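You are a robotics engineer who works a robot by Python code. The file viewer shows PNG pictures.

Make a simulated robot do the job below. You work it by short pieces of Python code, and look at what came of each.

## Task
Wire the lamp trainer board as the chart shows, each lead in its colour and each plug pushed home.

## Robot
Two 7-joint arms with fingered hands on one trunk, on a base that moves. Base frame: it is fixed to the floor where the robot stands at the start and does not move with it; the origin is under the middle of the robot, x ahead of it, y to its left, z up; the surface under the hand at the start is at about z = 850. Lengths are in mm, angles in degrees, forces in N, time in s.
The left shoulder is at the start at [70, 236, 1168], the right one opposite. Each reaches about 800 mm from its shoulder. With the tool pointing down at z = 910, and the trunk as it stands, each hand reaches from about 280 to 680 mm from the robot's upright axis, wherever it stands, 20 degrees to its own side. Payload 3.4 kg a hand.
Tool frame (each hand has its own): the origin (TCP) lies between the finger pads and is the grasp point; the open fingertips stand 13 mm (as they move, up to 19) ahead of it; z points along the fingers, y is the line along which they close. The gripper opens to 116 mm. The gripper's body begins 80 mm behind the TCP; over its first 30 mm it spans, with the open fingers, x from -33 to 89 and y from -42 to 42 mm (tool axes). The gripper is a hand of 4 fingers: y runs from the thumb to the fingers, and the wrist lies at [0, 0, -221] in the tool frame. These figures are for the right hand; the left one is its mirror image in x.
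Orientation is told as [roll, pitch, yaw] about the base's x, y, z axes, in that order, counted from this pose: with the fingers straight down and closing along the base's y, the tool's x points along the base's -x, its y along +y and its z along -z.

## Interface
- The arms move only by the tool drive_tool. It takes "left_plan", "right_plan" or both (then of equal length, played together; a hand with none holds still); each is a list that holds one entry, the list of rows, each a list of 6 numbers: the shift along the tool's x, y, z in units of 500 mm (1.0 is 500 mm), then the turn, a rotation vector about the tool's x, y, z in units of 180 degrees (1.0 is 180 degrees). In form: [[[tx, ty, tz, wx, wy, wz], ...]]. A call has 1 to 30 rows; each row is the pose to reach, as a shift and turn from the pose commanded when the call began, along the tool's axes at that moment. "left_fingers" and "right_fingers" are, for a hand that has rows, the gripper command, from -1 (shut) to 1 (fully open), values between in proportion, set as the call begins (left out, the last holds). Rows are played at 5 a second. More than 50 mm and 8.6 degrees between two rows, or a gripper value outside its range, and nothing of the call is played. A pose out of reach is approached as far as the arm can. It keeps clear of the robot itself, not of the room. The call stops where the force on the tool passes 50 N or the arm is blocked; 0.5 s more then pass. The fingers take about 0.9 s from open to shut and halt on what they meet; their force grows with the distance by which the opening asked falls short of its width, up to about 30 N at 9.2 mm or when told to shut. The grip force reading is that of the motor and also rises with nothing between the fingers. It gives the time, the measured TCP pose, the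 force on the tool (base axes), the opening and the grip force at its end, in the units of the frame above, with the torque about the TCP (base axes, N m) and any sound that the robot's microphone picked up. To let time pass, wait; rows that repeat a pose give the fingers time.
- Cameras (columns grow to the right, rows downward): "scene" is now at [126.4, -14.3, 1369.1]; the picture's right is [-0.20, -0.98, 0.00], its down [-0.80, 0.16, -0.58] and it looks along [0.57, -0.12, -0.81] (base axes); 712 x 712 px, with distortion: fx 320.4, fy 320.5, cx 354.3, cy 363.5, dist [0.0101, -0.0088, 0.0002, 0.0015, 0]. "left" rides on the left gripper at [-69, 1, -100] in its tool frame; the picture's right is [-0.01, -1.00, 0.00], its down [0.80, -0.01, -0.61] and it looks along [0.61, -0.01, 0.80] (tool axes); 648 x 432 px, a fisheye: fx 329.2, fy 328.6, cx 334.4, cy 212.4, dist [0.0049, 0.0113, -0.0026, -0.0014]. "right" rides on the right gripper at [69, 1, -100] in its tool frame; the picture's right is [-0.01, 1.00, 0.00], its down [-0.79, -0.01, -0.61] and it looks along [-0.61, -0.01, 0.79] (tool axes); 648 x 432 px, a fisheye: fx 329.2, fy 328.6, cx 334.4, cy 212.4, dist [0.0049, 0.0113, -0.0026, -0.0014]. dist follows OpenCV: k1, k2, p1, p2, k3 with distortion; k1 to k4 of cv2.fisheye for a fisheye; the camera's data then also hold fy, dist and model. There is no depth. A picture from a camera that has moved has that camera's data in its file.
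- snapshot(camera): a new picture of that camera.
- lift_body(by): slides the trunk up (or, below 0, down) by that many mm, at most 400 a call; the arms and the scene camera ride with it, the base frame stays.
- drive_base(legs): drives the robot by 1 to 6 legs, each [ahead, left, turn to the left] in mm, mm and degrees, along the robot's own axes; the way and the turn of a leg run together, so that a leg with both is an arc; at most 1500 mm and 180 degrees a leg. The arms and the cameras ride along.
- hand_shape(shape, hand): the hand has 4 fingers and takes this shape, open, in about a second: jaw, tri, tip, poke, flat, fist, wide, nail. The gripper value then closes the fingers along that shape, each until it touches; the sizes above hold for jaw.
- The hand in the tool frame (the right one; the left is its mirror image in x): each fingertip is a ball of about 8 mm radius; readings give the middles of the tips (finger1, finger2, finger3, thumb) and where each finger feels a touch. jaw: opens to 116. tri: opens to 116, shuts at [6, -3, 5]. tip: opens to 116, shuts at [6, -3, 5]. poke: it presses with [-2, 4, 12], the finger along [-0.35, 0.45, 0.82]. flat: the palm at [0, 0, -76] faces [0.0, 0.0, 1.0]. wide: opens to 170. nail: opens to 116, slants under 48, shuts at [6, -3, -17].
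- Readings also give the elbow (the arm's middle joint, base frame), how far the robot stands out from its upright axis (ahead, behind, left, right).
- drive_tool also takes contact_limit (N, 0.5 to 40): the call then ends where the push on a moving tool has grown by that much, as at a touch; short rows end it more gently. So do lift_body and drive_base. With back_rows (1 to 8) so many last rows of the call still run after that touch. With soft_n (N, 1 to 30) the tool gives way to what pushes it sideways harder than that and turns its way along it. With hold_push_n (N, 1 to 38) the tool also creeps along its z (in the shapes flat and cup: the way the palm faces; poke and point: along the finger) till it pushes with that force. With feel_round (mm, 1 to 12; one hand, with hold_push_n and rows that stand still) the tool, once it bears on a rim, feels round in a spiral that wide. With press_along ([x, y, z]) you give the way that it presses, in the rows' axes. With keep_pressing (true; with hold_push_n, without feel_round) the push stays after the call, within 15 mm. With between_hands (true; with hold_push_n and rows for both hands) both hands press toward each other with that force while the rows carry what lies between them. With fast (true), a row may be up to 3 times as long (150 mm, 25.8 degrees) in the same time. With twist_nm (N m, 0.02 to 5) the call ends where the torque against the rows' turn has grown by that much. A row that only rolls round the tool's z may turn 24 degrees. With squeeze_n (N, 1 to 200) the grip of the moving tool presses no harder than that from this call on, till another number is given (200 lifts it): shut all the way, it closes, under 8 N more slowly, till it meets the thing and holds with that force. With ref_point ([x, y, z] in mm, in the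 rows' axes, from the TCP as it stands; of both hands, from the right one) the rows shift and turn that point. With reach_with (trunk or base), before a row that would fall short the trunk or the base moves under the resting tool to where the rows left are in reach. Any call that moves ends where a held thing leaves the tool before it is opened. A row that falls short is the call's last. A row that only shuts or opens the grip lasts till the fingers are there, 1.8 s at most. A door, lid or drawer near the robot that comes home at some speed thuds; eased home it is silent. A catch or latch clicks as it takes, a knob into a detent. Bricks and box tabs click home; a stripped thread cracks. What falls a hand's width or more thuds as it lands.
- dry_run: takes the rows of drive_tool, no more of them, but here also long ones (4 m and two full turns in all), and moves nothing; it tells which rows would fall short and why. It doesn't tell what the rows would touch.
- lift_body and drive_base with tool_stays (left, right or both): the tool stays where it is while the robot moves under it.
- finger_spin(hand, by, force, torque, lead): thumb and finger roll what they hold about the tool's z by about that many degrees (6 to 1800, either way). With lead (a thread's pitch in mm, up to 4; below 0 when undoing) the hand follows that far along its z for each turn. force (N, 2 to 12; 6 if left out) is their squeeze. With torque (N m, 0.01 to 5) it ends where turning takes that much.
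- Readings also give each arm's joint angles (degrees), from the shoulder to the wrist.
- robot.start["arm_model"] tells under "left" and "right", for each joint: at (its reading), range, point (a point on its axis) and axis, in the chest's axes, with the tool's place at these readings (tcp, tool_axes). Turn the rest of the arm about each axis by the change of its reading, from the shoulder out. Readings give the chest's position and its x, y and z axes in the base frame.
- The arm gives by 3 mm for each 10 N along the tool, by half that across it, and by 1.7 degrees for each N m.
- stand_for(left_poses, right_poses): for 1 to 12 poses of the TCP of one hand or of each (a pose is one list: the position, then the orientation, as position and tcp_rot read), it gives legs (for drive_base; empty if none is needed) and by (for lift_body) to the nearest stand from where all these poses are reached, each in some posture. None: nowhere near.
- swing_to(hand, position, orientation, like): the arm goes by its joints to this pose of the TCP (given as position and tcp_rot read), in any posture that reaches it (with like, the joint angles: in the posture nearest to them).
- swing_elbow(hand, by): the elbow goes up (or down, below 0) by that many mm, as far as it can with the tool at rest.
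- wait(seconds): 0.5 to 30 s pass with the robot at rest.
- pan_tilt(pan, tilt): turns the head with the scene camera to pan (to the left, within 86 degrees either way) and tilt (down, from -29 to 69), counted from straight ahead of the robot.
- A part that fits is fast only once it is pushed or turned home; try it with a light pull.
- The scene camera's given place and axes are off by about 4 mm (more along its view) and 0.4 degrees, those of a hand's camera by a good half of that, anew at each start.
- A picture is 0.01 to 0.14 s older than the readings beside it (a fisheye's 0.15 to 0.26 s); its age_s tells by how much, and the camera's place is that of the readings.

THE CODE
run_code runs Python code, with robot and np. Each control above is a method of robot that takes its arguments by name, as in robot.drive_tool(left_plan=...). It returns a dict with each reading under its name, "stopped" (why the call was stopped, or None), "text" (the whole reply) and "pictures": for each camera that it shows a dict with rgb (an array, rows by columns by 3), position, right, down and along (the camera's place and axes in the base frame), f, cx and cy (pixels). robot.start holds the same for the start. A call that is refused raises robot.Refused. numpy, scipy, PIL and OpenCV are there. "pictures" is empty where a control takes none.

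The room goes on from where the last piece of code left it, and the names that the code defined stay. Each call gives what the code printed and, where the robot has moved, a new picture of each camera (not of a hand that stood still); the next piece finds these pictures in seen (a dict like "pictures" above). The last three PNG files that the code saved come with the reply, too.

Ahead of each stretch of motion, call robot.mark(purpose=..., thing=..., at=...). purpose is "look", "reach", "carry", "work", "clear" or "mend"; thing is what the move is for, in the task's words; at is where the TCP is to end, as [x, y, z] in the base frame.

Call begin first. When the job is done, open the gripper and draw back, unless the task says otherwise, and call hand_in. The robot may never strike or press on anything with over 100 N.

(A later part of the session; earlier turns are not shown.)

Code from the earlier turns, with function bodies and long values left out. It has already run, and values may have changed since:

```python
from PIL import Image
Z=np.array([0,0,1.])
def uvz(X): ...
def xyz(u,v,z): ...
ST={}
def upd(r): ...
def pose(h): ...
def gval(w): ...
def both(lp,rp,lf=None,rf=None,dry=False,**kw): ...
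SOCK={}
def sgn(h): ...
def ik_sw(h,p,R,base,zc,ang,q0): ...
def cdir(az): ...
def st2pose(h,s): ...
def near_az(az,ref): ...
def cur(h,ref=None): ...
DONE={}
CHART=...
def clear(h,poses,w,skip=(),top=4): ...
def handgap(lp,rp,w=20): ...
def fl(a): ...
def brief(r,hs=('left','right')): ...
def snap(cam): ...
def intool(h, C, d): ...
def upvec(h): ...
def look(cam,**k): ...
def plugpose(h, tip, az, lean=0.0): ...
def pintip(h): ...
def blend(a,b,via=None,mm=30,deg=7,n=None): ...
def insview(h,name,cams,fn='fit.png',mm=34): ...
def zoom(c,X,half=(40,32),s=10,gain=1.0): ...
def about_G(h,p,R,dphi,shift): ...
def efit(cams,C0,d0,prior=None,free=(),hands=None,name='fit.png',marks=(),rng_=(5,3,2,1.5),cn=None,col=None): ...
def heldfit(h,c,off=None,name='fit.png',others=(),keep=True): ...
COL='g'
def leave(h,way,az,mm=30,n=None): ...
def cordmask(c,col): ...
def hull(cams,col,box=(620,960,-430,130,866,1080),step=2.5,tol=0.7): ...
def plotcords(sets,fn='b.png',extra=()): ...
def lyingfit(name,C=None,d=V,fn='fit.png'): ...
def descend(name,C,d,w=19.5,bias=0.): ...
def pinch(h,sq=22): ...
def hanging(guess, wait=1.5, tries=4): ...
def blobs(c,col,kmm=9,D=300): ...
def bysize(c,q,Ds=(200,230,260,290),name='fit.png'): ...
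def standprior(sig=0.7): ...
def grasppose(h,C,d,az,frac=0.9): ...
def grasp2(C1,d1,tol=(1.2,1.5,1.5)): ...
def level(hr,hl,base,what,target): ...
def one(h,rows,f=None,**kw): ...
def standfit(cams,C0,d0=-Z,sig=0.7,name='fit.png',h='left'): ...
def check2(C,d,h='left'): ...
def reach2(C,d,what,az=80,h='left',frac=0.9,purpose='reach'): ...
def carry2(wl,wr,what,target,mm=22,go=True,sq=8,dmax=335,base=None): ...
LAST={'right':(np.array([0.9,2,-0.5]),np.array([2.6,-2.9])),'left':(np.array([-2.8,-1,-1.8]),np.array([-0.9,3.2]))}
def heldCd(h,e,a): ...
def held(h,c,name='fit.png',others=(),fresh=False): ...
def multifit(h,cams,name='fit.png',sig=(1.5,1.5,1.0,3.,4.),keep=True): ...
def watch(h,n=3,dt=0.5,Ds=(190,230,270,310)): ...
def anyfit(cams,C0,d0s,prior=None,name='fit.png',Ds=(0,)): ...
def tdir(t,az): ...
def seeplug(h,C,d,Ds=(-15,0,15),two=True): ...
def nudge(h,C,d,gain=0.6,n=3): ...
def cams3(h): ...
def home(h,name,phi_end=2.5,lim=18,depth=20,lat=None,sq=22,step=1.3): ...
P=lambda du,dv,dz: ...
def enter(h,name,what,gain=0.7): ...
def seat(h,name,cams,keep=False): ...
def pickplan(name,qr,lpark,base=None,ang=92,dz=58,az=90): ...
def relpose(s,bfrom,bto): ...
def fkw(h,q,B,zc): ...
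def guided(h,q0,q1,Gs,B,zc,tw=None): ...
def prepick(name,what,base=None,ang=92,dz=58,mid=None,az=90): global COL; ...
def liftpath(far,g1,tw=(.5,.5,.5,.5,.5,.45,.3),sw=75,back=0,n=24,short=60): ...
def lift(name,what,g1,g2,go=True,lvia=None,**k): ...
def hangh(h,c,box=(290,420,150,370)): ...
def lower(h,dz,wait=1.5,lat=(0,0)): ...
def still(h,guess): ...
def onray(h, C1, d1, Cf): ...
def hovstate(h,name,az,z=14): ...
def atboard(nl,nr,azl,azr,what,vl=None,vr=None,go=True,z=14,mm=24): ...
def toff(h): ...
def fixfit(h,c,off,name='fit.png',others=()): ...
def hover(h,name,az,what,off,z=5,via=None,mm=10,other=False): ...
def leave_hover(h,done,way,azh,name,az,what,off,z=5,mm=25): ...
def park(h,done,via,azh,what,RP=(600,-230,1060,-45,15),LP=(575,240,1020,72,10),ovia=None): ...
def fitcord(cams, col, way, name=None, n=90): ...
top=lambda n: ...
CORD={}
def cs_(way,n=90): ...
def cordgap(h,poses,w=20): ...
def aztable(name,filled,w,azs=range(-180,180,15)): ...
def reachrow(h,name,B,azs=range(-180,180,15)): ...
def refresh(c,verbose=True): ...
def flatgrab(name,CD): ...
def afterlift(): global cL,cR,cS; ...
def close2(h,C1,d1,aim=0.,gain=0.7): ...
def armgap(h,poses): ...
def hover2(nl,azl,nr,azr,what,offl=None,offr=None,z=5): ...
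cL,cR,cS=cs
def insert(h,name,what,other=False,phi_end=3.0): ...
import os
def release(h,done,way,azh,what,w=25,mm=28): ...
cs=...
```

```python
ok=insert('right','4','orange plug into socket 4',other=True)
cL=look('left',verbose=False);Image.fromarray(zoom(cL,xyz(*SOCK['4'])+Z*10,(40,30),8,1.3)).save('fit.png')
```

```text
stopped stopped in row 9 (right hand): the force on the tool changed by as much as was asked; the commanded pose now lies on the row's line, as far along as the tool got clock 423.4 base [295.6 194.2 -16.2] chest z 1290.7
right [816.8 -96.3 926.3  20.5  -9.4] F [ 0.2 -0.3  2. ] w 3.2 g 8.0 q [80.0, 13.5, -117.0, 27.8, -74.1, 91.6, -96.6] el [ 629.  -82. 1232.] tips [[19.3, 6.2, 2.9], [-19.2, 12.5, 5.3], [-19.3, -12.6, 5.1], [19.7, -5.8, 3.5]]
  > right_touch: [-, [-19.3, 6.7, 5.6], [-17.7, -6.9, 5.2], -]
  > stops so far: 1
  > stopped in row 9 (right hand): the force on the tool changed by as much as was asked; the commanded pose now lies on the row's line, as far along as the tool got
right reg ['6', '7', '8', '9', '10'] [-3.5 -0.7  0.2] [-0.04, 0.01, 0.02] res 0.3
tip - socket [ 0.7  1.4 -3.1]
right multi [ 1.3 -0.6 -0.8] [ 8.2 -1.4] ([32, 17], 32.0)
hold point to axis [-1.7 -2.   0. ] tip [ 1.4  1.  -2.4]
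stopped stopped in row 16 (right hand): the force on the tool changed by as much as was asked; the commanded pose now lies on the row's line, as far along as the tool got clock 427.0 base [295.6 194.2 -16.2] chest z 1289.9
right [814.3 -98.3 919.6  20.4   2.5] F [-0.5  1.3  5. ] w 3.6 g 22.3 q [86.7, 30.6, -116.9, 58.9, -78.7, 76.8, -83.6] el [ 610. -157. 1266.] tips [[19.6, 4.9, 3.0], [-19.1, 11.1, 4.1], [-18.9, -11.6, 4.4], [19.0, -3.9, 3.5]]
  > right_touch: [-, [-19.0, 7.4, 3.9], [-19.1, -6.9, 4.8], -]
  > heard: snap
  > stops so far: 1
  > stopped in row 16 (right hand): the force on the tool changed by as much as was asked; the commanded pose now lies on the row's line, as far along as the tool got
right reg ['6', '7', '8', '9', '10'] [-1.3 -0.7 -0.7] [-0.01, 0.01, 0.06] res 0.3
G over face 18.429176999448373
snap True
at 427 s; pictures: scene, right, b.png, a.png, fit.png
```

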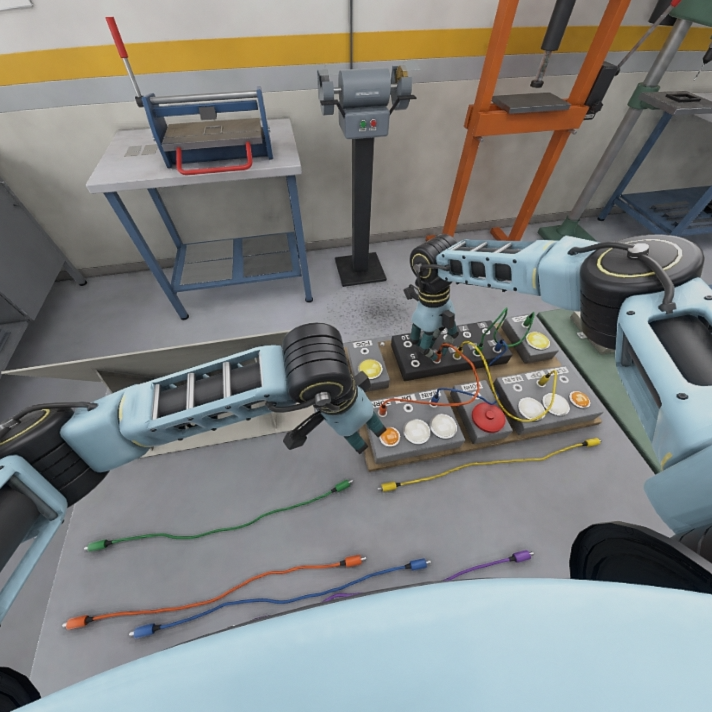

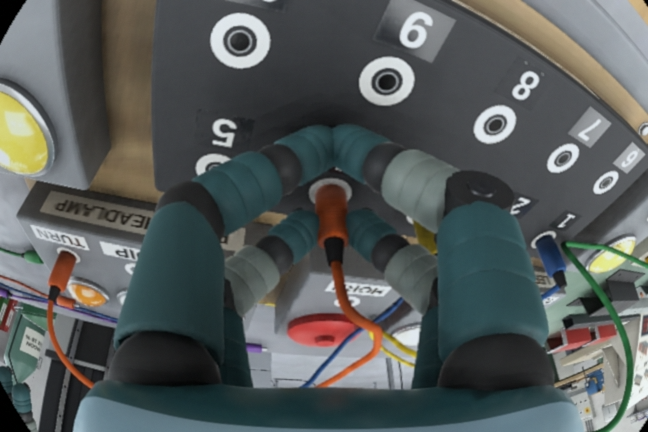

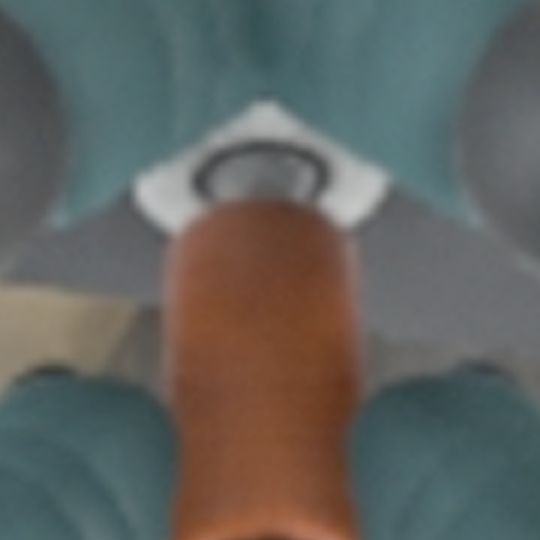

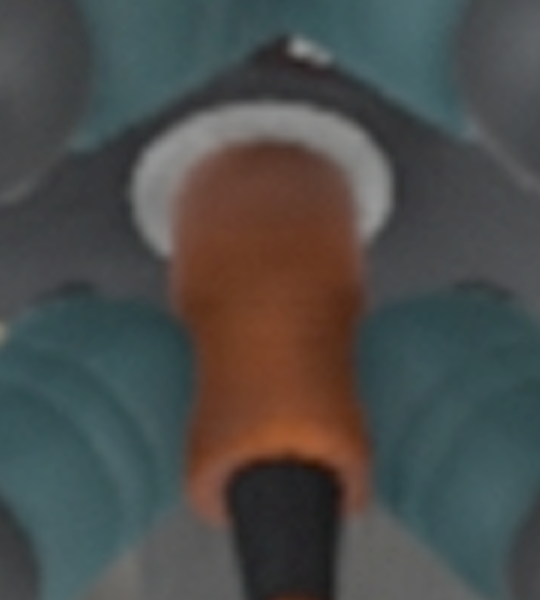

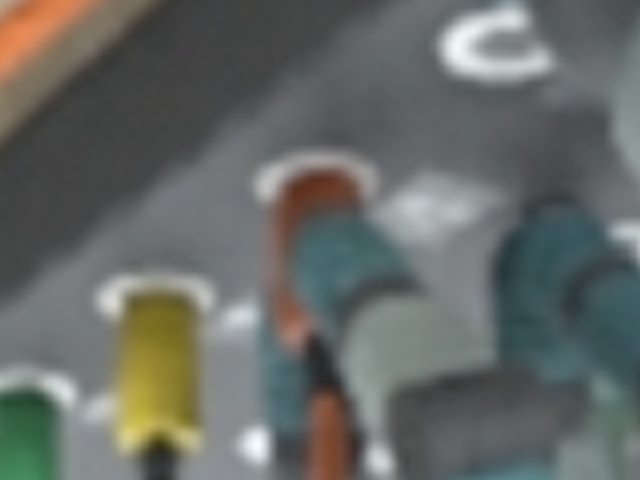

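```python
cLprev=cL
CORD['o4']=cs_([top('4'),[805,-100,975],[770,-125,985],[700,-135,985],[660,-90,985],[665,-20,985],[695,40,980],top('RTURN')])
cs=park('right','4',[[835,-88,1020,20,5],[790,-55,1085,22,10]],20,'orange plug in socket 4',RP=(571,-249,1075,32,28),ovia=[[612,260,1020,95,5]])
```

```text
15 [(17.4, 'plug4', 'Btip', 0), (34.0, 'fuse', 'Atip', 0), (34.1, 'plug3', 'Btip', 0)] [(82.7, 'chart', 'palm', 0), (101.0, 'lamp58', 'Btip', 0)] (229, 'Btip', 'Bfin', 0) right hand would fall short: row 15 (row 15: joint 4 at its end (1 is at the shoulder); short by 14.0 mm and 1.0 degrees; the last pose is in reach with the trunk moved by -100.0 mm; with reach_with the robot looks for a place from which the rows are in reach)
NOT MOVED
at 427 s; pictures: scene
```

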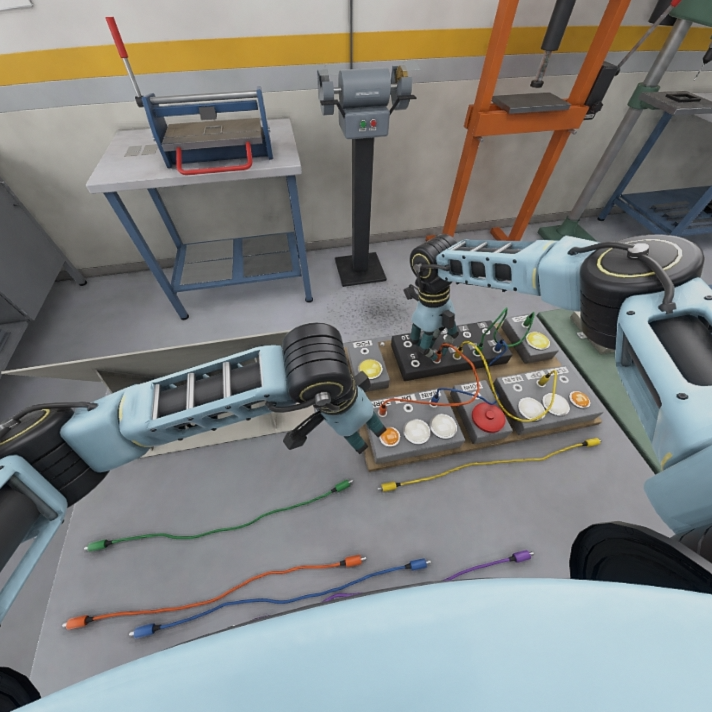

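```python
cs=park('right','4',[[835,-88,1020,20,5],[780,-45,1085,24,10],[670,70,1075,38,25]],20,'orange plug in socket 4',RP=(560,-120,1035,52,48),ovia=[[612,260,1020,95,5]])
if cs:
    cS,cL,cR=cs;refresh(cS);pickplan('gA_L',np.array(ST['right_joint angles']),cur('left',72))
```

```text
18 [(17.4, 'plug4', 'Btip', 0), (34.0, 'fuse', 'Atip', 0), (34.1, 'plug3', 'Btip', 0)] [(82.2, 'chart', 'palm', 0), (97.8, 'lamp58', 'Btip', 0)] (224, 'Btip', 'Bfin', 0) right hand would fall short: row 17, 18 (row 17: joint 4 at its end (1 is at the shoulder); short by 23.0 mm and 4.0 degrees; the last pose is in reach with the trunk moved by 50.0 mm; with reach_with the robot looks for a place from which the rows are in reach)
NOT MOVED
at 427 s; pictures: scene
```

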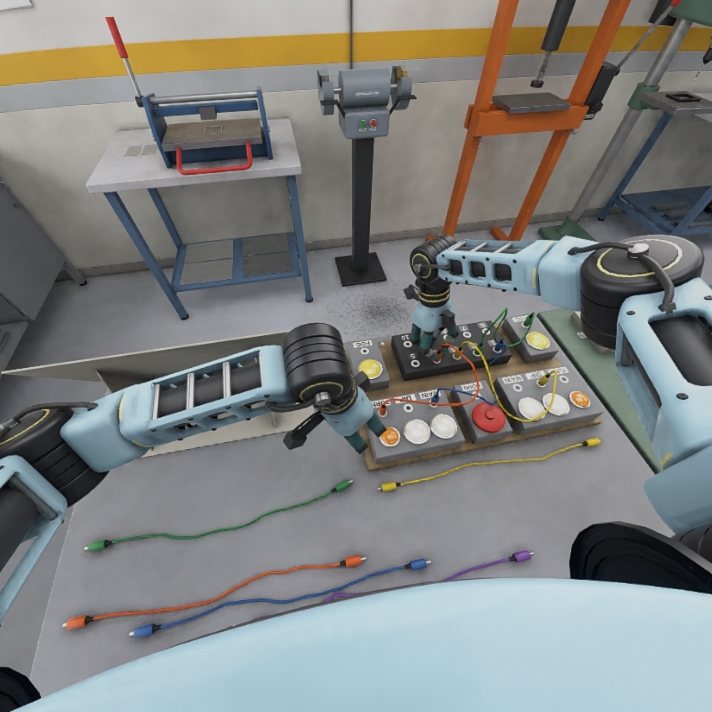

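```python
cs=park('right','4',[[835,-88,1020,20,5],[780,-45,1085,24,10],[670,100,1070,32,20]],20,'orange plug in socket 4',RP=(570,-20,1010,45,40),ovia=[[612,280,1020,95,5]])
if cs:
    cS,cL,cR=cs;refresh(cS);pickplan('gA_L',np.array(ST['right_joint angles']),cur('left',72))
```

```text
20 [(17.7, 'plug4', 'Btip', 0), (34.4, 'plug3', 'Btip', 0), (34.9, 'fuse', 'Atip', 0)] [(81.5, 'chart', 'palm', 0), (95.9, 'lamp58', 'Btip', 0)] (197, 'Bfin', 'Afin', 19) every row is in reach
stopped None clock 432.3 base [295.6 194.2 -16.2] chest z 1291.9
left [ 605.3  553.8 1020.5   71.8    9.9] F [ 0.2 -0.6  0. ] w 25.7 g 0.0 q [55.3, 102.8, -68.4, 129.3, -87.2, 74.8, 8.9] el [ 341.  706. 1320.] tips [[-19.2, 19.7, 3.8], [19.0, 20.2, 3.3], [19.2, -20.7, 4.1], [-18.8, -20.9, 5.5]]
right [ 598.6  290.  1008.7   45.2   40.6] F [-0.5  0.4  0.1] w 25.4 g 0.2 q [100.6, 3.9, -109.8, 121.6, -118.3, 62.6, -7.7] el [ 639.  -34. 1333.] tips [[19.5, 20.3, 5.1], [-18.1, 19.7, 3.6], [-19.0, -21.1, 4.3], [19.3, -20.2, 5.5]]
  > stops so far: 1
scene reg ['7', '8', '5', 'RDIP', 'LMAIN', 'LTURN'] [ 0.2  0.2 -0.2] [0.02, -0.01, 0.04] res 0.1
left no sockets seen
right reg ['RDIP'] [-1.7  0.3 -0.4] [0.04, 0.02, -0.05] res 0.1
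gA_L [1.2 2.1] [580.3 595.9 857. ] az 91
gA_R [-0.4  1.9] [593.7 162.9 857. ] az -75
oB_L [-1.4  2.5] [474.5 601.4 857. ] az 89
oB_R [-1.2  2.9] [469.6 168.  857. ] az -91
bB_L [0.1 0.2] [443.9 497.1 857. ] az 90
bB_R [-0.7 -1.4] [442.7  62.  857. ] az -91
p_L [12.5 12.2] [431.8 333.3 857. ] az 80
p_R [ 0.1 -1.8] [ 418.8 -114.5  857. ] az -89
yB_L [ 0.2 -1.5] [574.4  75.3 857. ] az 89
yB_R [ 0.1 -2. ] [ 576.2 -360.2  857. ] az -87
gA_L (300, 325) q [  64.    3. -123.   90.  -80.  -20. -124.] 24 [ 611.   99. 1159.] [(48.5, 'gA_L', 'Btip', 20), (57.5, 'table', 'Btip', 20), (82.2, 'oB_L', 'Btip', 17), (96.2, 'bB_L', 'Bfin', 19)] (114, 'Btip', 'Atip', 19) [(118.4, 'chart', 'Bfin', 0), (165.5, 'table', 'Btip', 0)] at plug [(57.8, 'oB_L', 'Bfin', 0), (80.7, 'bB_L', 'Bfin', 0), (94.7, 'standplate', 'Bfin', 0), (104.6, 'chart', 'Bfin', 0)]
at 432 s; pictures: scene, right, left, s.png
```

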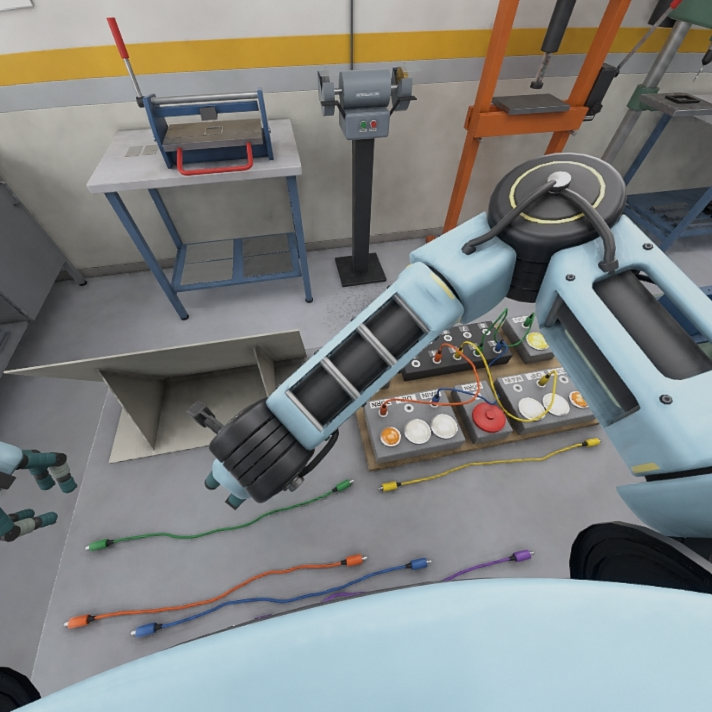

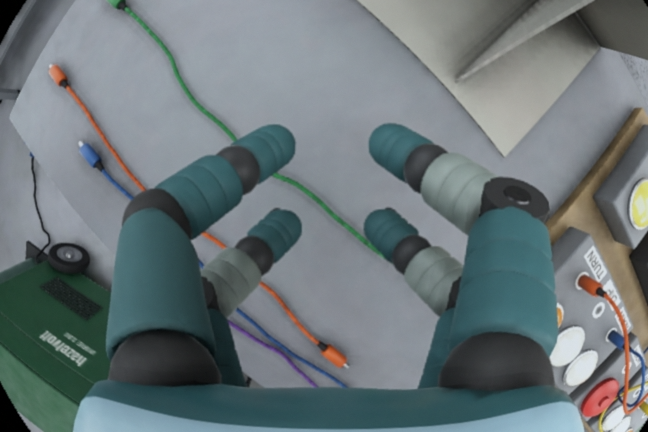

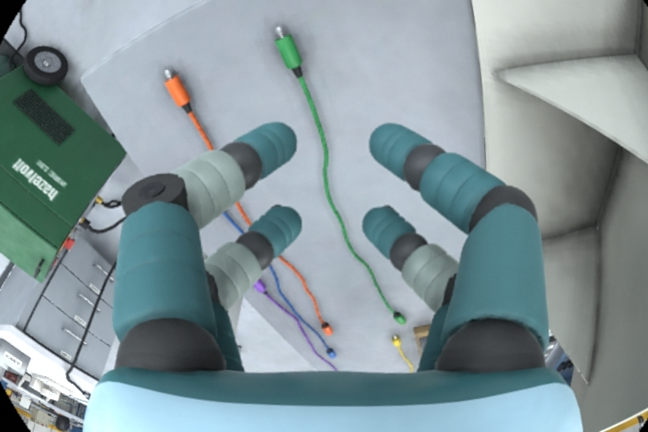

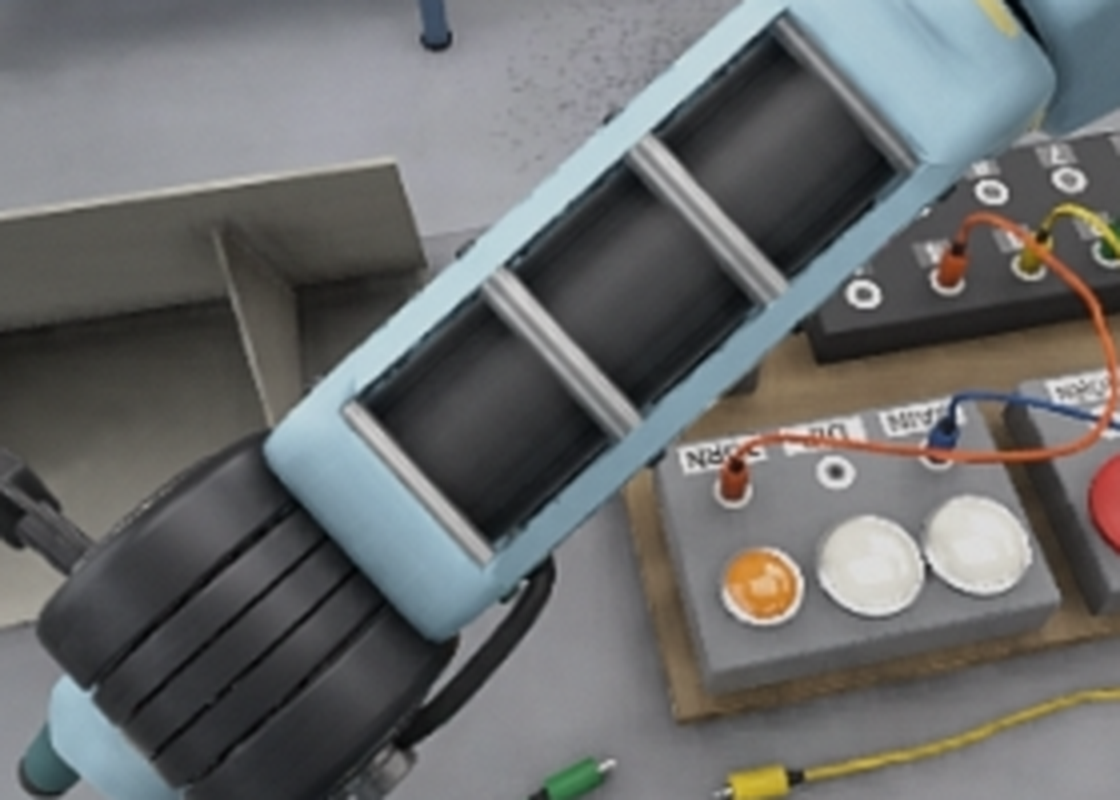

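```python
CD=prepick('gA_L','green lead, first plug')
if CD is not None:
    os.replace('fit.png','b.png');C,d,ok=flatgrab('gA_L',CD)
    if ok: lift('gA_L','green lead',[640,162,1250,-60,0],[603,255,935,85,0],go=False,back=10,lvia=[625,470,965,78,3])
```

```text
base [295.9 323.8 -15.8]
q [  64.    3. -123.   89.  -82.  -19. -123.] 24 [(48.5, 'gA_L', 'Btip', 20), (57.5, 'table', 'Btip', 20), (82.2, 'oB_L', 'Btip', 17), (96.2, 'bB_L', 'Bfin', 19)] (110, 'Btip', 'Atip', 19)
stopped None clock 436.9 base [295.9 323.8 -15.8] chest z 1292.8
right [579.2 565.3 913.8  90.2  89.9] F [ 0.4  0.3 -0.3] w 25.4 g 0.1 q [62.6, 4.3, -120.9, 89.7, -82.7, -17.9, -124.3] el [ 605.   92. 1151.] tips [[19.2, 20.7, 5.2], [-18.1, 19.7, 3.6], [-19.0, -21.1, 4.3], [19.3, -20.2, 5.5]]
  > stops so far: 1
plug [581.4 593.4 857. ] az 91.6 ([43], 13.7)
[(7.0, 'table', 'Btip', 4), (63.2, 'oB_L', 'Bfin', 4), (85.3, 'bB_L', 'Bfin', 4)]
plug [579.7 593.9 857. ] az 91.4 ([35], 14.8)
at [581.6 586.8 864.4  91.3  90. ] want [579.9 587.7 857. ]
stopped stopped in row 8 (right hand): the force on the tool changed by as much as was asked; the commanded pose now lies on the row's line, as far along as the tool got clock 440.9 base [295.9 323.8 -15.8] chest z 1291.2
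right [582.5 587.3 858.7  91.3  89.9] F [-0.3 -0.2  0.8] w 18.7 g 0.1 q [56.9, -5.6, -126.3, 70.5, -103.6, -23.0, -101.6] el [ 587.  138. 1131.] tips [[18.2, 17.0, 4.9], [-19.0, 17.9, 5.3], [-18.6, -16.7, 4.5], [19.2, -17.3, 4.5]]
  > right_touch: [-, [-26.0, 17.9, 7.5], [-26.3, -18.3, 6.7], -]
  > stops so far: 1
  > stopped in row 8 (right hand): the force on the tool changed by as much as was asked; the commanded pose now lies on the row's line, as far along as the tool got
plug [580.8 594.1 857. ] az 92.3 ([38], 10.3)
in hand [ 0.1 -0.4 -0.7] [ 0.2 -1.1]
stopped None clock 442.1 base [295.9 323.8 -15.8] chest z 1291.3
right [582.2 587.4 858.8  91.3  89.9] F [0.2 0.2 1.3] w 2.8 g 6.8 q [56.9, -5.6, -126.3, 70.5, -103.6, -23.0, -101.6] el [ 587.  138. 1131.] tips [[18.8, 6.0, 3.8], [-19.3, 12.0, 5.1], [-18.6, -13.6, 5.3], [19.2, -6.7, 4.4]]
  > left_mean force: [-0.11, 0.05, -0.16]
  > right_mean force: [0.09, 0.06, 1.06]
  > right_touch: [-, [-19.0, 6.9, 5.3], [-20.4, -7.7, 4.9], -]
  > stops so far: 1
right held: off -1.0 [-1.2 -0.9  0.1] [ 1.7 -0.2] ([22], 7.4)
[(68.2, 'chart', 'wrist', 3), (81.3, 'table', 'Btip', 0)] [(67.7, 'table', 'Atip', 27), (70.7, 'chart', 'wrist', 22)] (88, 'Btip', 'Atip', 4) end q [  51.   21.  -82.  114. -124.   82.   83.] elbow [ 573.  634. 1128.] maxerr 0.0 min margin 12 low elbow 1128
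[[59.0, 0.0, -119.0, 82.0, -96.0, -15.0, -112.0], [70.0, 16.0, -103.0, 105.0, -88.0, 8.0, -94.0], [79.0, 35.0, -89.0, 122.0, -81.0, 31.0, -75.0], [87.0, 51.0, -76.0, 131.0, -74.0, 56.0, -43.0], [92.0, 62.0, -67.0, 129.0, -66.0, 84.0, 1.0]]
[([581, 578, 941, 91, 89], 424), ([592, 530, 1049, 89, 84], 415), ([605, 442, 1128, 79, 74], 390), ([616, 361, 1167, 54, 57], 368), ([622, 306, 1191, 25, 37], 364), ([628, 255, 1206, -3, 19], 362), ([633, 208, 1215, -27, 7], 361), ([637, 163, 1227, -48, 1], 371), ([640, 162, 1250, -60, 0], 394)]
every row is in reach
every row is in reach
NOT MOVED
at 442 s; pictures: scene, right, left, b.png, fit.png, a.png
```

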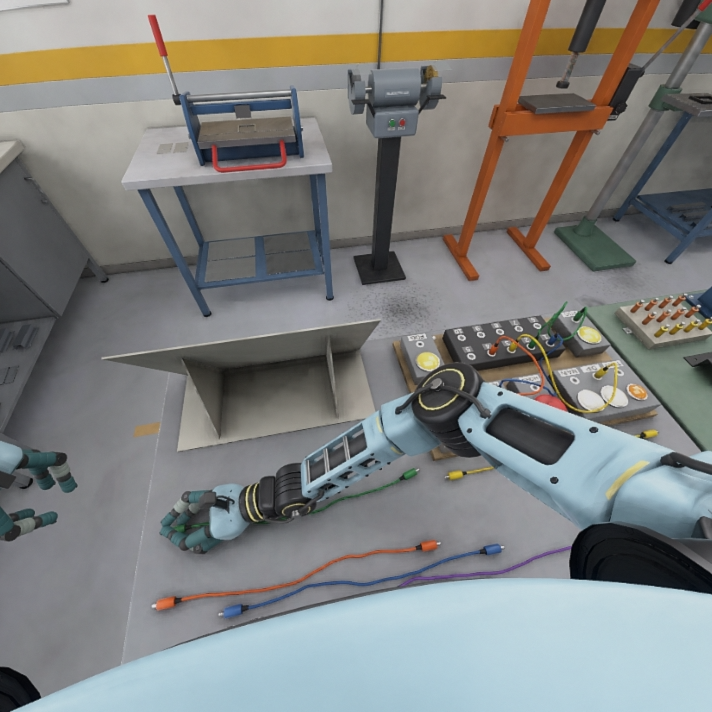

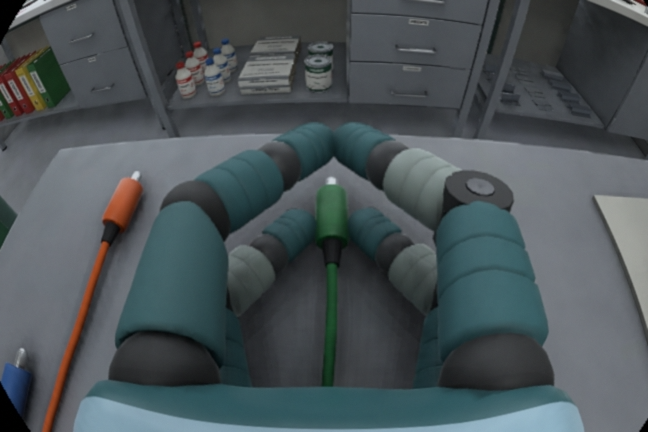

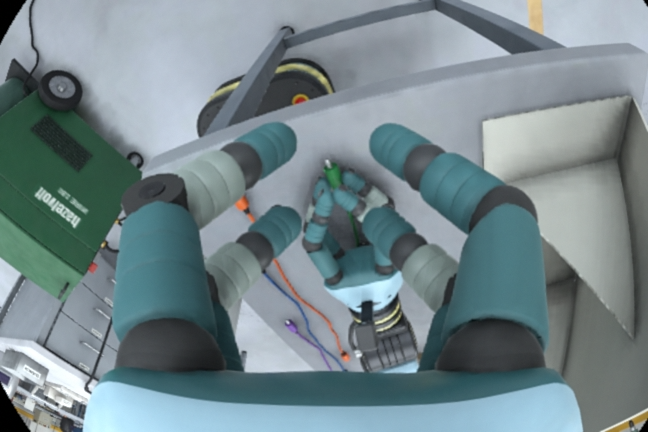

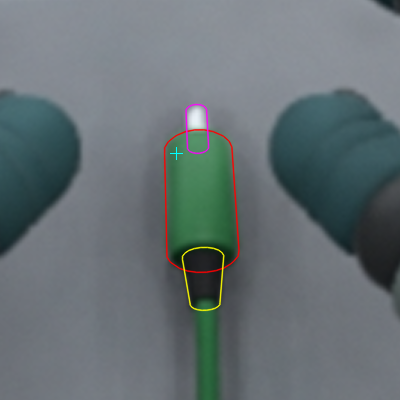

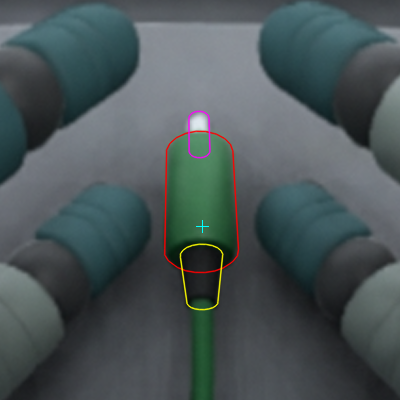

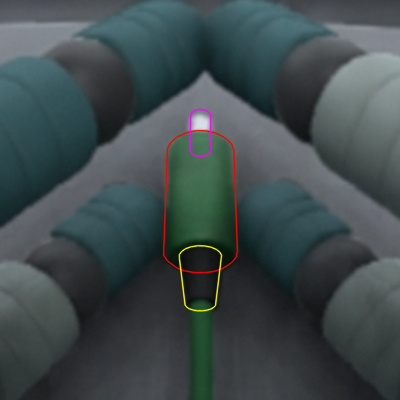

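```python
if lift('gA_L','green lead',[640,162,1246,-60,0],[603,255,935,85,0],back=10,lvia=[625,470,965,78,3]): o=afterlift()
```

```text
[(68.2, 'chart', 'wrist', 3), (81.4, 'table', 'Btip', 0)] [(67.7, 'table', 'Atip', 27), (70.7, 'chart', 'wrist', 22)] (88, 'Btip', 'Atip', 4) end q [  51.   21.  -82.  114. -124.   82.   83.] elbow [ 573.  634. 1128.] maxerr 0.0 min margin 12 low elbow 1128
[[59.0, 0.0, -119.0, 82.0, -96.0, -15.0, -112.0], [69.0, 16.0, -103.0, 105.0, -89.0, 8.0, -94.0], [79.0, 35.0, -88.0, 123.0, -81.0, 31.0, -75.0], [87.0, 51.0, -76.0, 131.0, -74.0, 56.0, -43.0], [92.0, 62.0, -66.0, 129.0, -67.0, 84.0, 1.0]]
[([581, 578, 941, 91, 89], 424), ([592, 530, 1049, 89, 84], 415), ([606, 442, 1128, 79, 74], 390), ([616, 361, 1167, 55, 57], 368), ([623, 306, 1192, 25, 38], 364), ([628, 255, 1207, -3, 20], 362), ([633, 207, 1215, -27, 7], 361), ([638, 162, 1226, -49, 2], 370), ([640, 162, 1246, -60, 0], 390)]
every row is in reach
every row is in reach
stopped None clock 449.1 base [295.9 323.8 -15.8] chest z 1290.2
left [603.8 253.3 935.   85.1  -0.1] F [0.1 0.3 0.5] w 25.7 g 0.1 q [49.9, 20.9, -81.7, 114.3, -125.4, 83.2, 82.8] el [ 573.  631. 1122.] tips [[-19.2, 19.7, 3.8], [19.0, 20.2, 3.3], [19.2, -20.7, 4.1], [-18.8, -20.9, 5.5]]
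right [ 641.8  159.7 1245.9  -59.9   -0.3] F [-0.2  0.3 -0.4] w 3.0 g 8.4 q [145.9, 58.0, -121.1, 116.9, -43.6, 88.7, 22.7] el [ 474. -129. 1420.] tips [[19.3, 5.5, 2.2], [-19.3, 12.0, 5.1], [-18.7, -12.7, 3.5], [19.2, -5.0, 2.8]]
  > right_touch: [-, [-18.3, 7.2, 4.6], [-19.1, -6.9, 5.3], -]
  > stops so far: 1
right held: off 0.4 [ 0.5 -0.6  0.3] [-2.6 -1.7] ([21], 8.1)
[581.9 187.7 893.9] [ -2.    9.6 -99.5] ([32], 9.1)
tip [581.5 189.8 871.5]
[590.  177.8 890.4] [  0.4   6.8 -99.8] ([43], 7.0)
tip [590.1 179.4 867.9]
at 451 s; pictures: scene, right, left, b.png, fit.png
```

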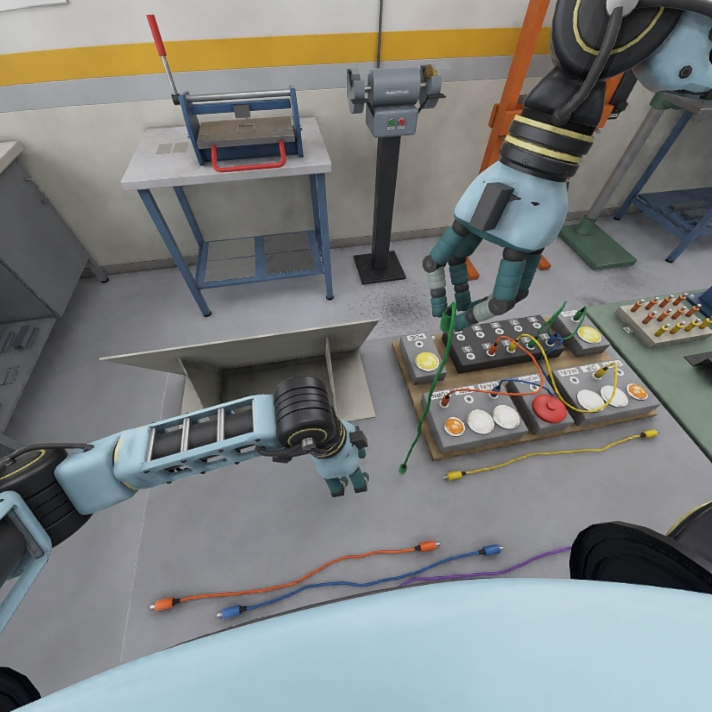

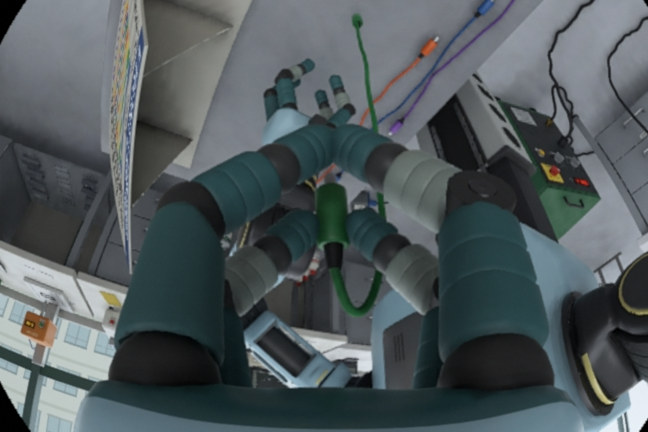

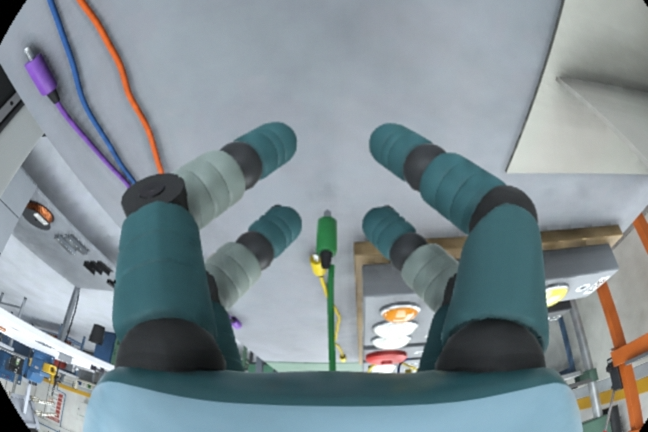

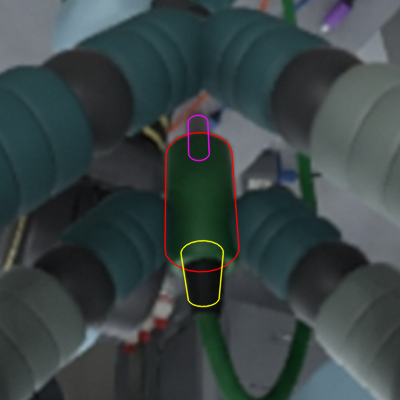

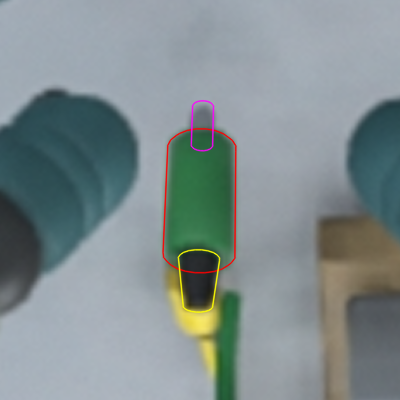

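```python
lower('right',20.5,wait=1.0)
cL,cS,q,mv=still('left',xyz(590,178,872));print(mv)
C,d=bysize(cL,q,Ds=(180,200,230,260),name=None);print('tip',uvz(C+d*22.5))
Cf,df=standfit([cL,cS],C,d,name='a.png')
LAST['right']=(np.array([0,-0.6,0.3]),np.array([10.,-1.5]));held('right',snap('right'),name='b.png')
```

```text
[ 642.5  159.8 1224.8  -59.9   -0.4] [None, array([-18.7,   6.5,   5.1]), array([-19.8,  -6.5,   5.5]), None]
455.5 [[330.3, 214.2], [330.3, 214.1]]
0.09999999999999432
[596.9 173.4 869.7] [  3.7   5.  -99.8] ([43], 9.6)
tip [597.8 174.5 847.2]
plug [597.2 176.3 872. ] lean [1.7 1.5] tip z 849.5 ([43, 27], 31.2)
right held: off -0.5 [-0.6 -0.4 -1.5] [12.2 -3.1] ([28], 14.7)
at 456 s; pictures: scene, right, a.png, b.png
```

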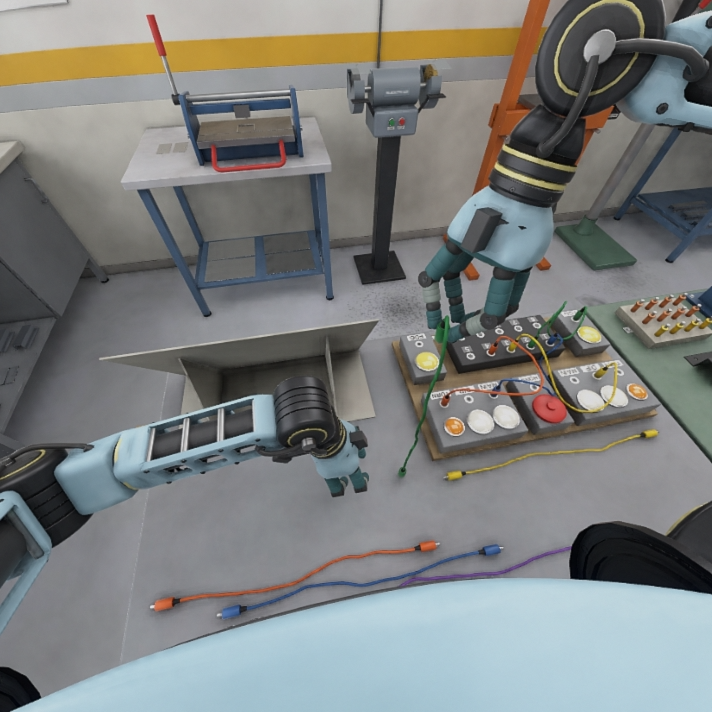

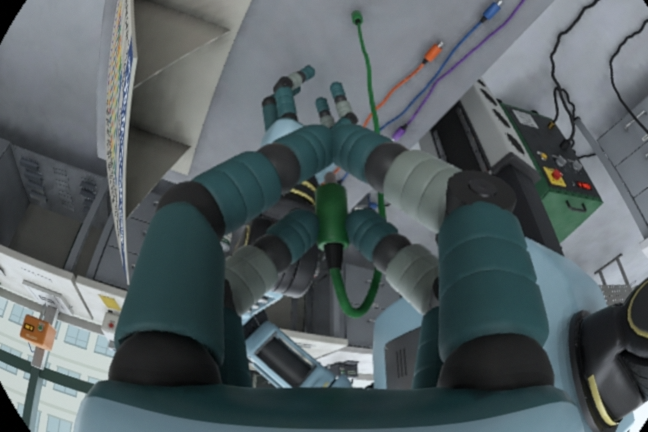

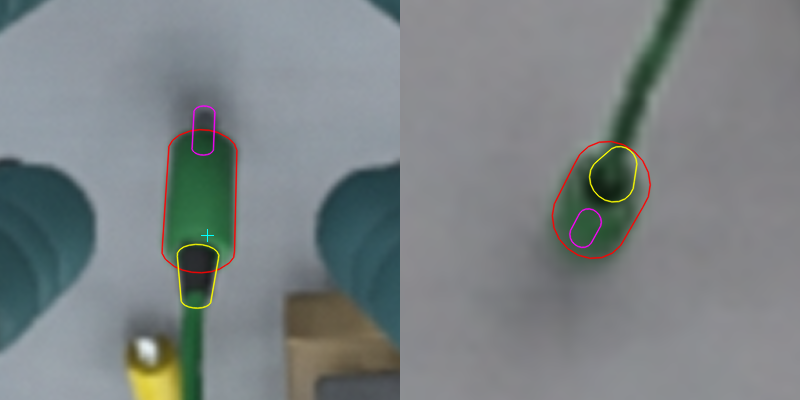

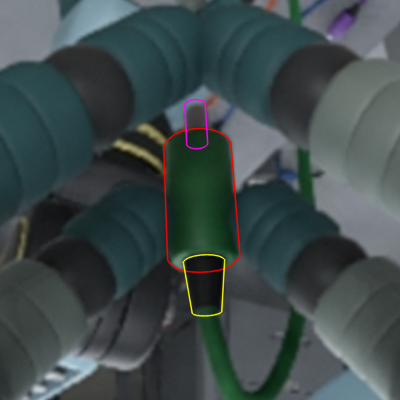

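```python
AIM=0.3
C1,d1=reach2(Cf,df,'green lead, second plug',az=85,frac=0.8);print('on ray',intool('left',onray('left',C1,d1,Cf),d1)[0])
```

```text
7 [(12.3, 'table', 'Atip', 5), (61.4, 'plate', 'Btip', 5), (76.0, 'hlR', 'Btip', 5)]
stopped None clock 457.2 base [295.9 323.8 -15.8] chest z 1290.8
left [596.  178.1 878.   84.9   1.4] F [ 1.  -1.   0.9] w 25.7 g 0.1 q [46.5, 4.6, -87.5, 95.1, -132.7, 78.5, 83.4] el [ 569.  557. 1103.] tips [[-19.2, 19.7, 3.8], [19.0, 20.2, 3.3], [19.2, -20.7, 4.1], [-18.8, -20.9, 5.5]]
  > right_touch: [-, [-19.3, 7.3, 5.9], [-18.1, -7.7, 4.8], -]
  > stops so far: 1
plug [596.9 172.6 872.7] lean [2.2 1.2] tip z 850.3 ([43], 13.9)
in hand [-5.5 -0.9 -0.6] [-0.  -1.1] | by table height [-6.1 -0.9 -0.1] | by size [-5.3 -0.9 -0.7] | by first view [-1.8 -0.9  0.3]
on ray [-3.5 -0.9 -2.1]
at 457 s; pictures: scene, left, fit.png
```

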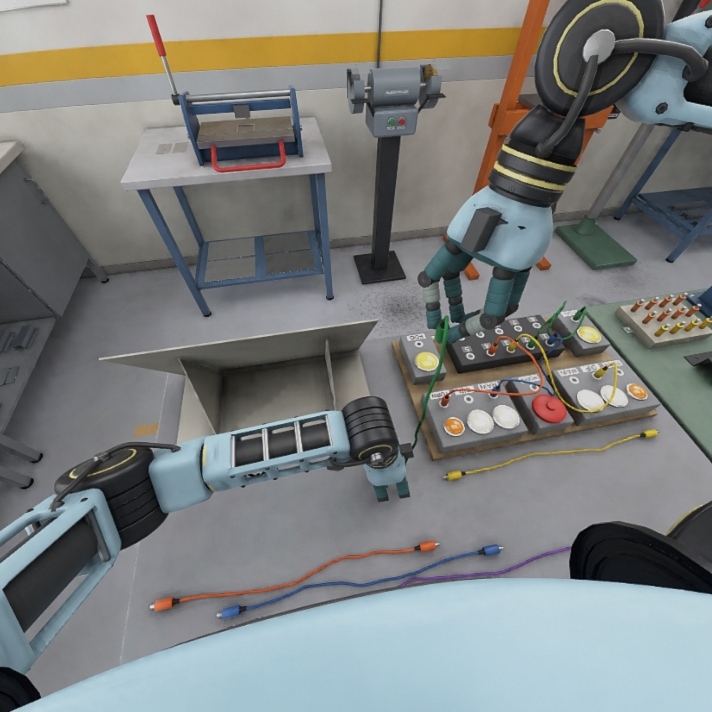

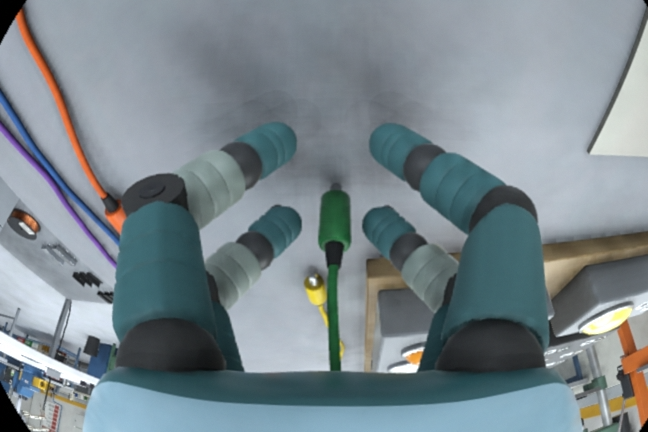

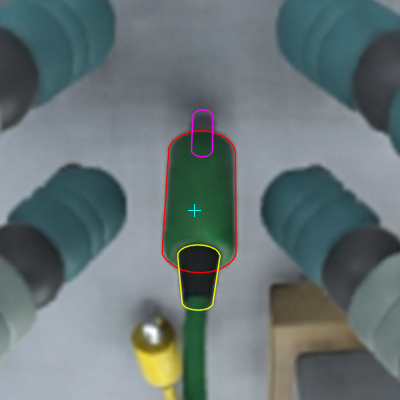

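```python
AIM=0.0
nudge('left',C1+cdir(85)*0.7,d1,gain=0.75)
C1,d1=check2(C1,d1)
```

```text
shift [ 0.5 -4.9  0.8]
moved [ 0.3 -4.7 -1.1]
plug [596.8 174.6 872.8] lean [2.3 0.8] tip z 850.3 ([43], 16.4)
in hand [ 1.  -0.2 -0.3] [-0.4 -1.2] | by table height [ 0.3 -0.2  0.3] | by size [ 1.1 -0.2 -0.4] | by first view [-1.1 -0.4 -0.2]
at 458 s; pictures: scene, left, fit.png
```

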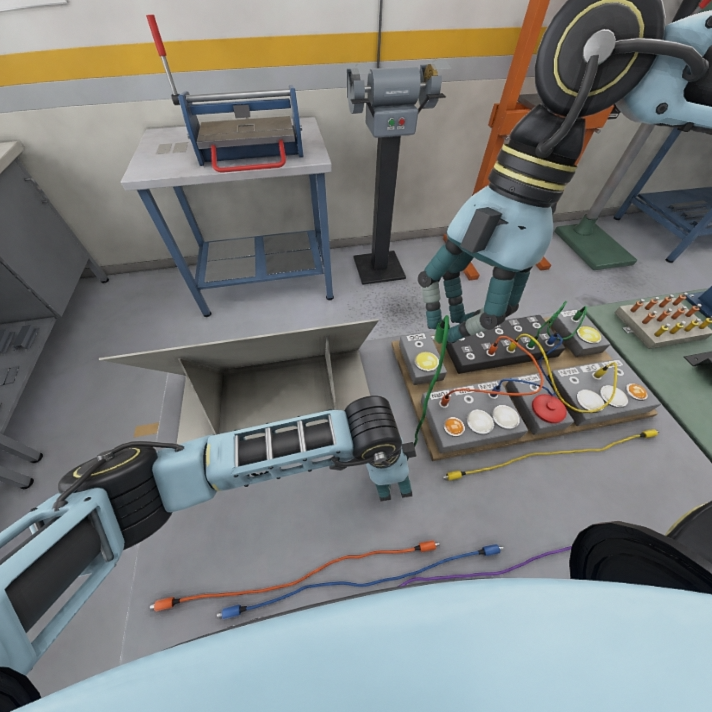

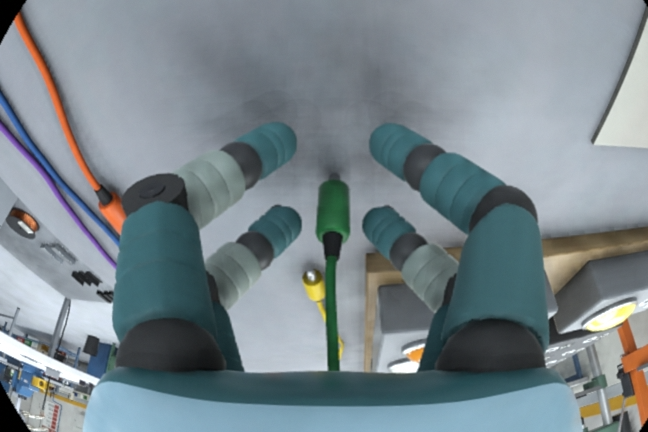

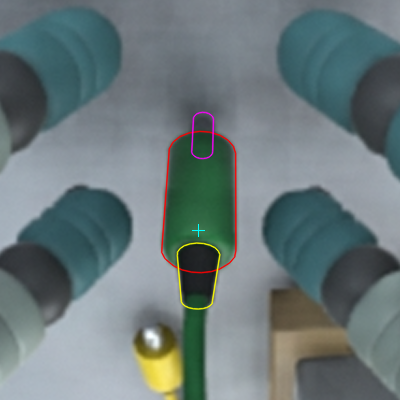

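```python
c=close2('left',C1,d1)
def standrate(h,name,az,B,zc,phi=0,sws=(60,75,90,105),z=925):
    out=[];p,R=st2pose(h,[*SOCK[name][:2],z,az,phi]);w=uvz(p-221.4*R[:,2])
    for sw in sws:
        o=ik_sw(h,p,R,B,zc,sw,np.array([70,40,-90,90,-95,65,40.])+np.r_[0,0,0,0,0,0,near_az(az*(-sgn(h))-75,0)])
        if o is None: return 'far'
        S=w+np.linspace(0,1,15)[:,None]*(o[2]-w);out.append((sw,round(o[1]),round(o[0][3]),round(np.linalg.norm(S[:,None]-CHART[None],axis=2).min()-50)))
    return out
for B in((320,10,0),(320,-40,0),(320,-90,0)):
    for zc in(1290,1350):
        print(B,zc,'L',standrate('left','RFOG',95,B,zc),'R',standrate('right','5',20,B,zc,-11,(90,)))
```

```text
stopped None clock 459.8 base [295.9 323.8 -15.8] chest z 1290.8
left [596.4 173.2 878.3  84.9   1.3] F [ 1.  -0.5 -0.8] w 0.0 g 5.5 q [46.5, 3.8, -87.5, 94.3, -132.8, 78.4, 83.4] el [ 569.  549. 1102.] tips [[-18.9, 7.5, 4.1], [19.0, 13.2, 4.0], [19.0, -11.4, 4.4], [-19.4, -3.8, 3.5]]
  > left_mean force: [0.03, 0.14, -0.04]
  > left_touch: [-, [17.9, 8.4, 4.0], [16.8, -4.6, 4.5], -]
  > right_mean force: [-0.05, 0.02, -0.18]
  > right_touch: [-, [-18.5, 6.9, 4.3], [-19.0, -6.9, 4.9], -]
  > stops so far: 1
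left held: off 2.5 [2.2 1.6 0.2] [-3.3 -1.3] ([31], 18.5)
(320, 10, 0) 1290 L [(60, 36, 68, -21), (75, 43, 68, -7), (90, 46, 68, 7), (105, 37, 68, 19)] R far
(320, 10, 0) 1350 L [(60, 39, 58, -5), (75, 41, 58, 5), (90, 42, 58, 16), (105, 36, 58, 25)] R far
(320, -40, 0) 1290 L [(60, 34, 71, -22), (75, 42, 71, -9), (90, 50, 71, 5), (105, 37, 71, 18)] R far
(320, -40, 0) 1350 L [(60, 41, 62, -6), (75, 48, 62, 4), (90, 49, 62, 15), (105, 37, 62, 25)] R far
(320, -90, 0) 1290 L [(60, 33, 73, -21), (75, 41, 73, -10), (90, 49, 73, 3), (105, 38, 73, 17)] R far
(320, -90, 0) 1350 L [(60, 40, 64, -4), (75, 47, 64, 4), (90, 55, 64, 15), (105, 39, 64, 26)] R far
at 460 s; pictures: scene, left, a.png
```

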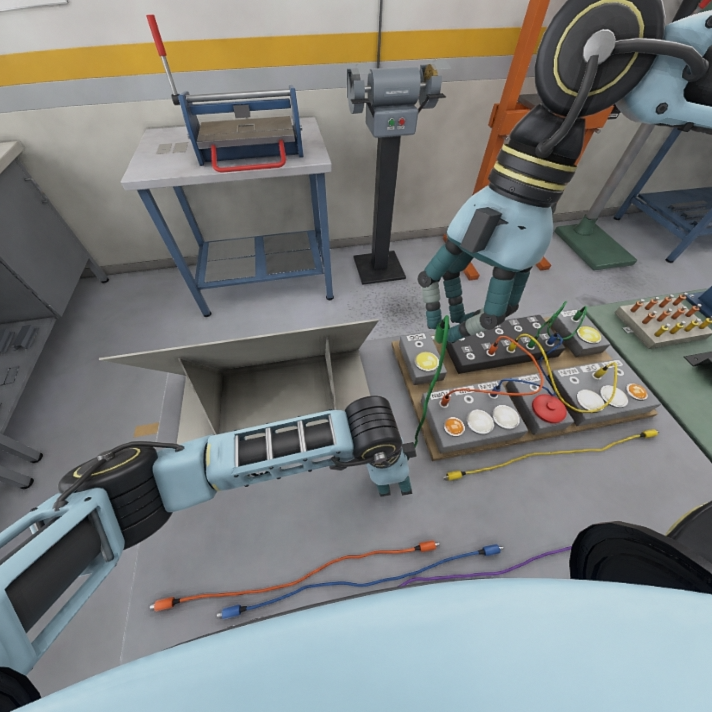

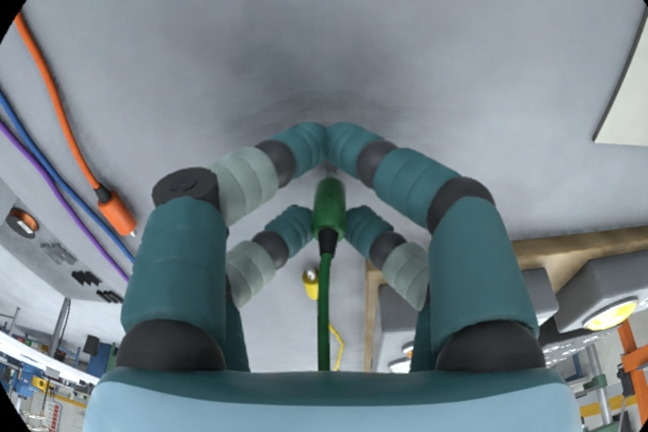

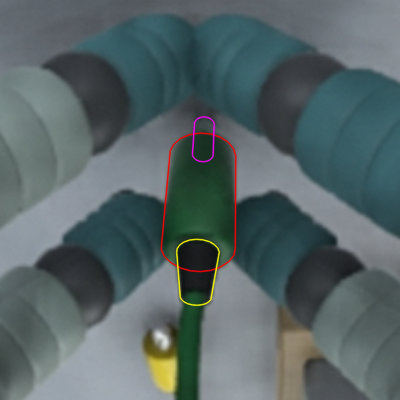

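```python
ts=[]
for k in range(2):
    r=upd(robot.wait(seconds=0.5));ts.append(toff('left'))
print(ts,ST['left_fingertips'])
c=snap('left');C,d=efit([c],*heldCd('left',*LAST['left']),prior=standprior(0.3),name=None);print('by table height',intool('left',C,d))
```

```text
[1.8500000000000014, 2.5500000000000007] [[-18.9, 7.5, 4.1], [19.0, 13.2, 4.0], [19.0, -11.4, 4.4], [-19.4, -3.8, 3.5]]
by table height (array([1.6, 1.6, 0.6]), array([-2.8, -1.1]))
at 461 s; pictures: scene
```

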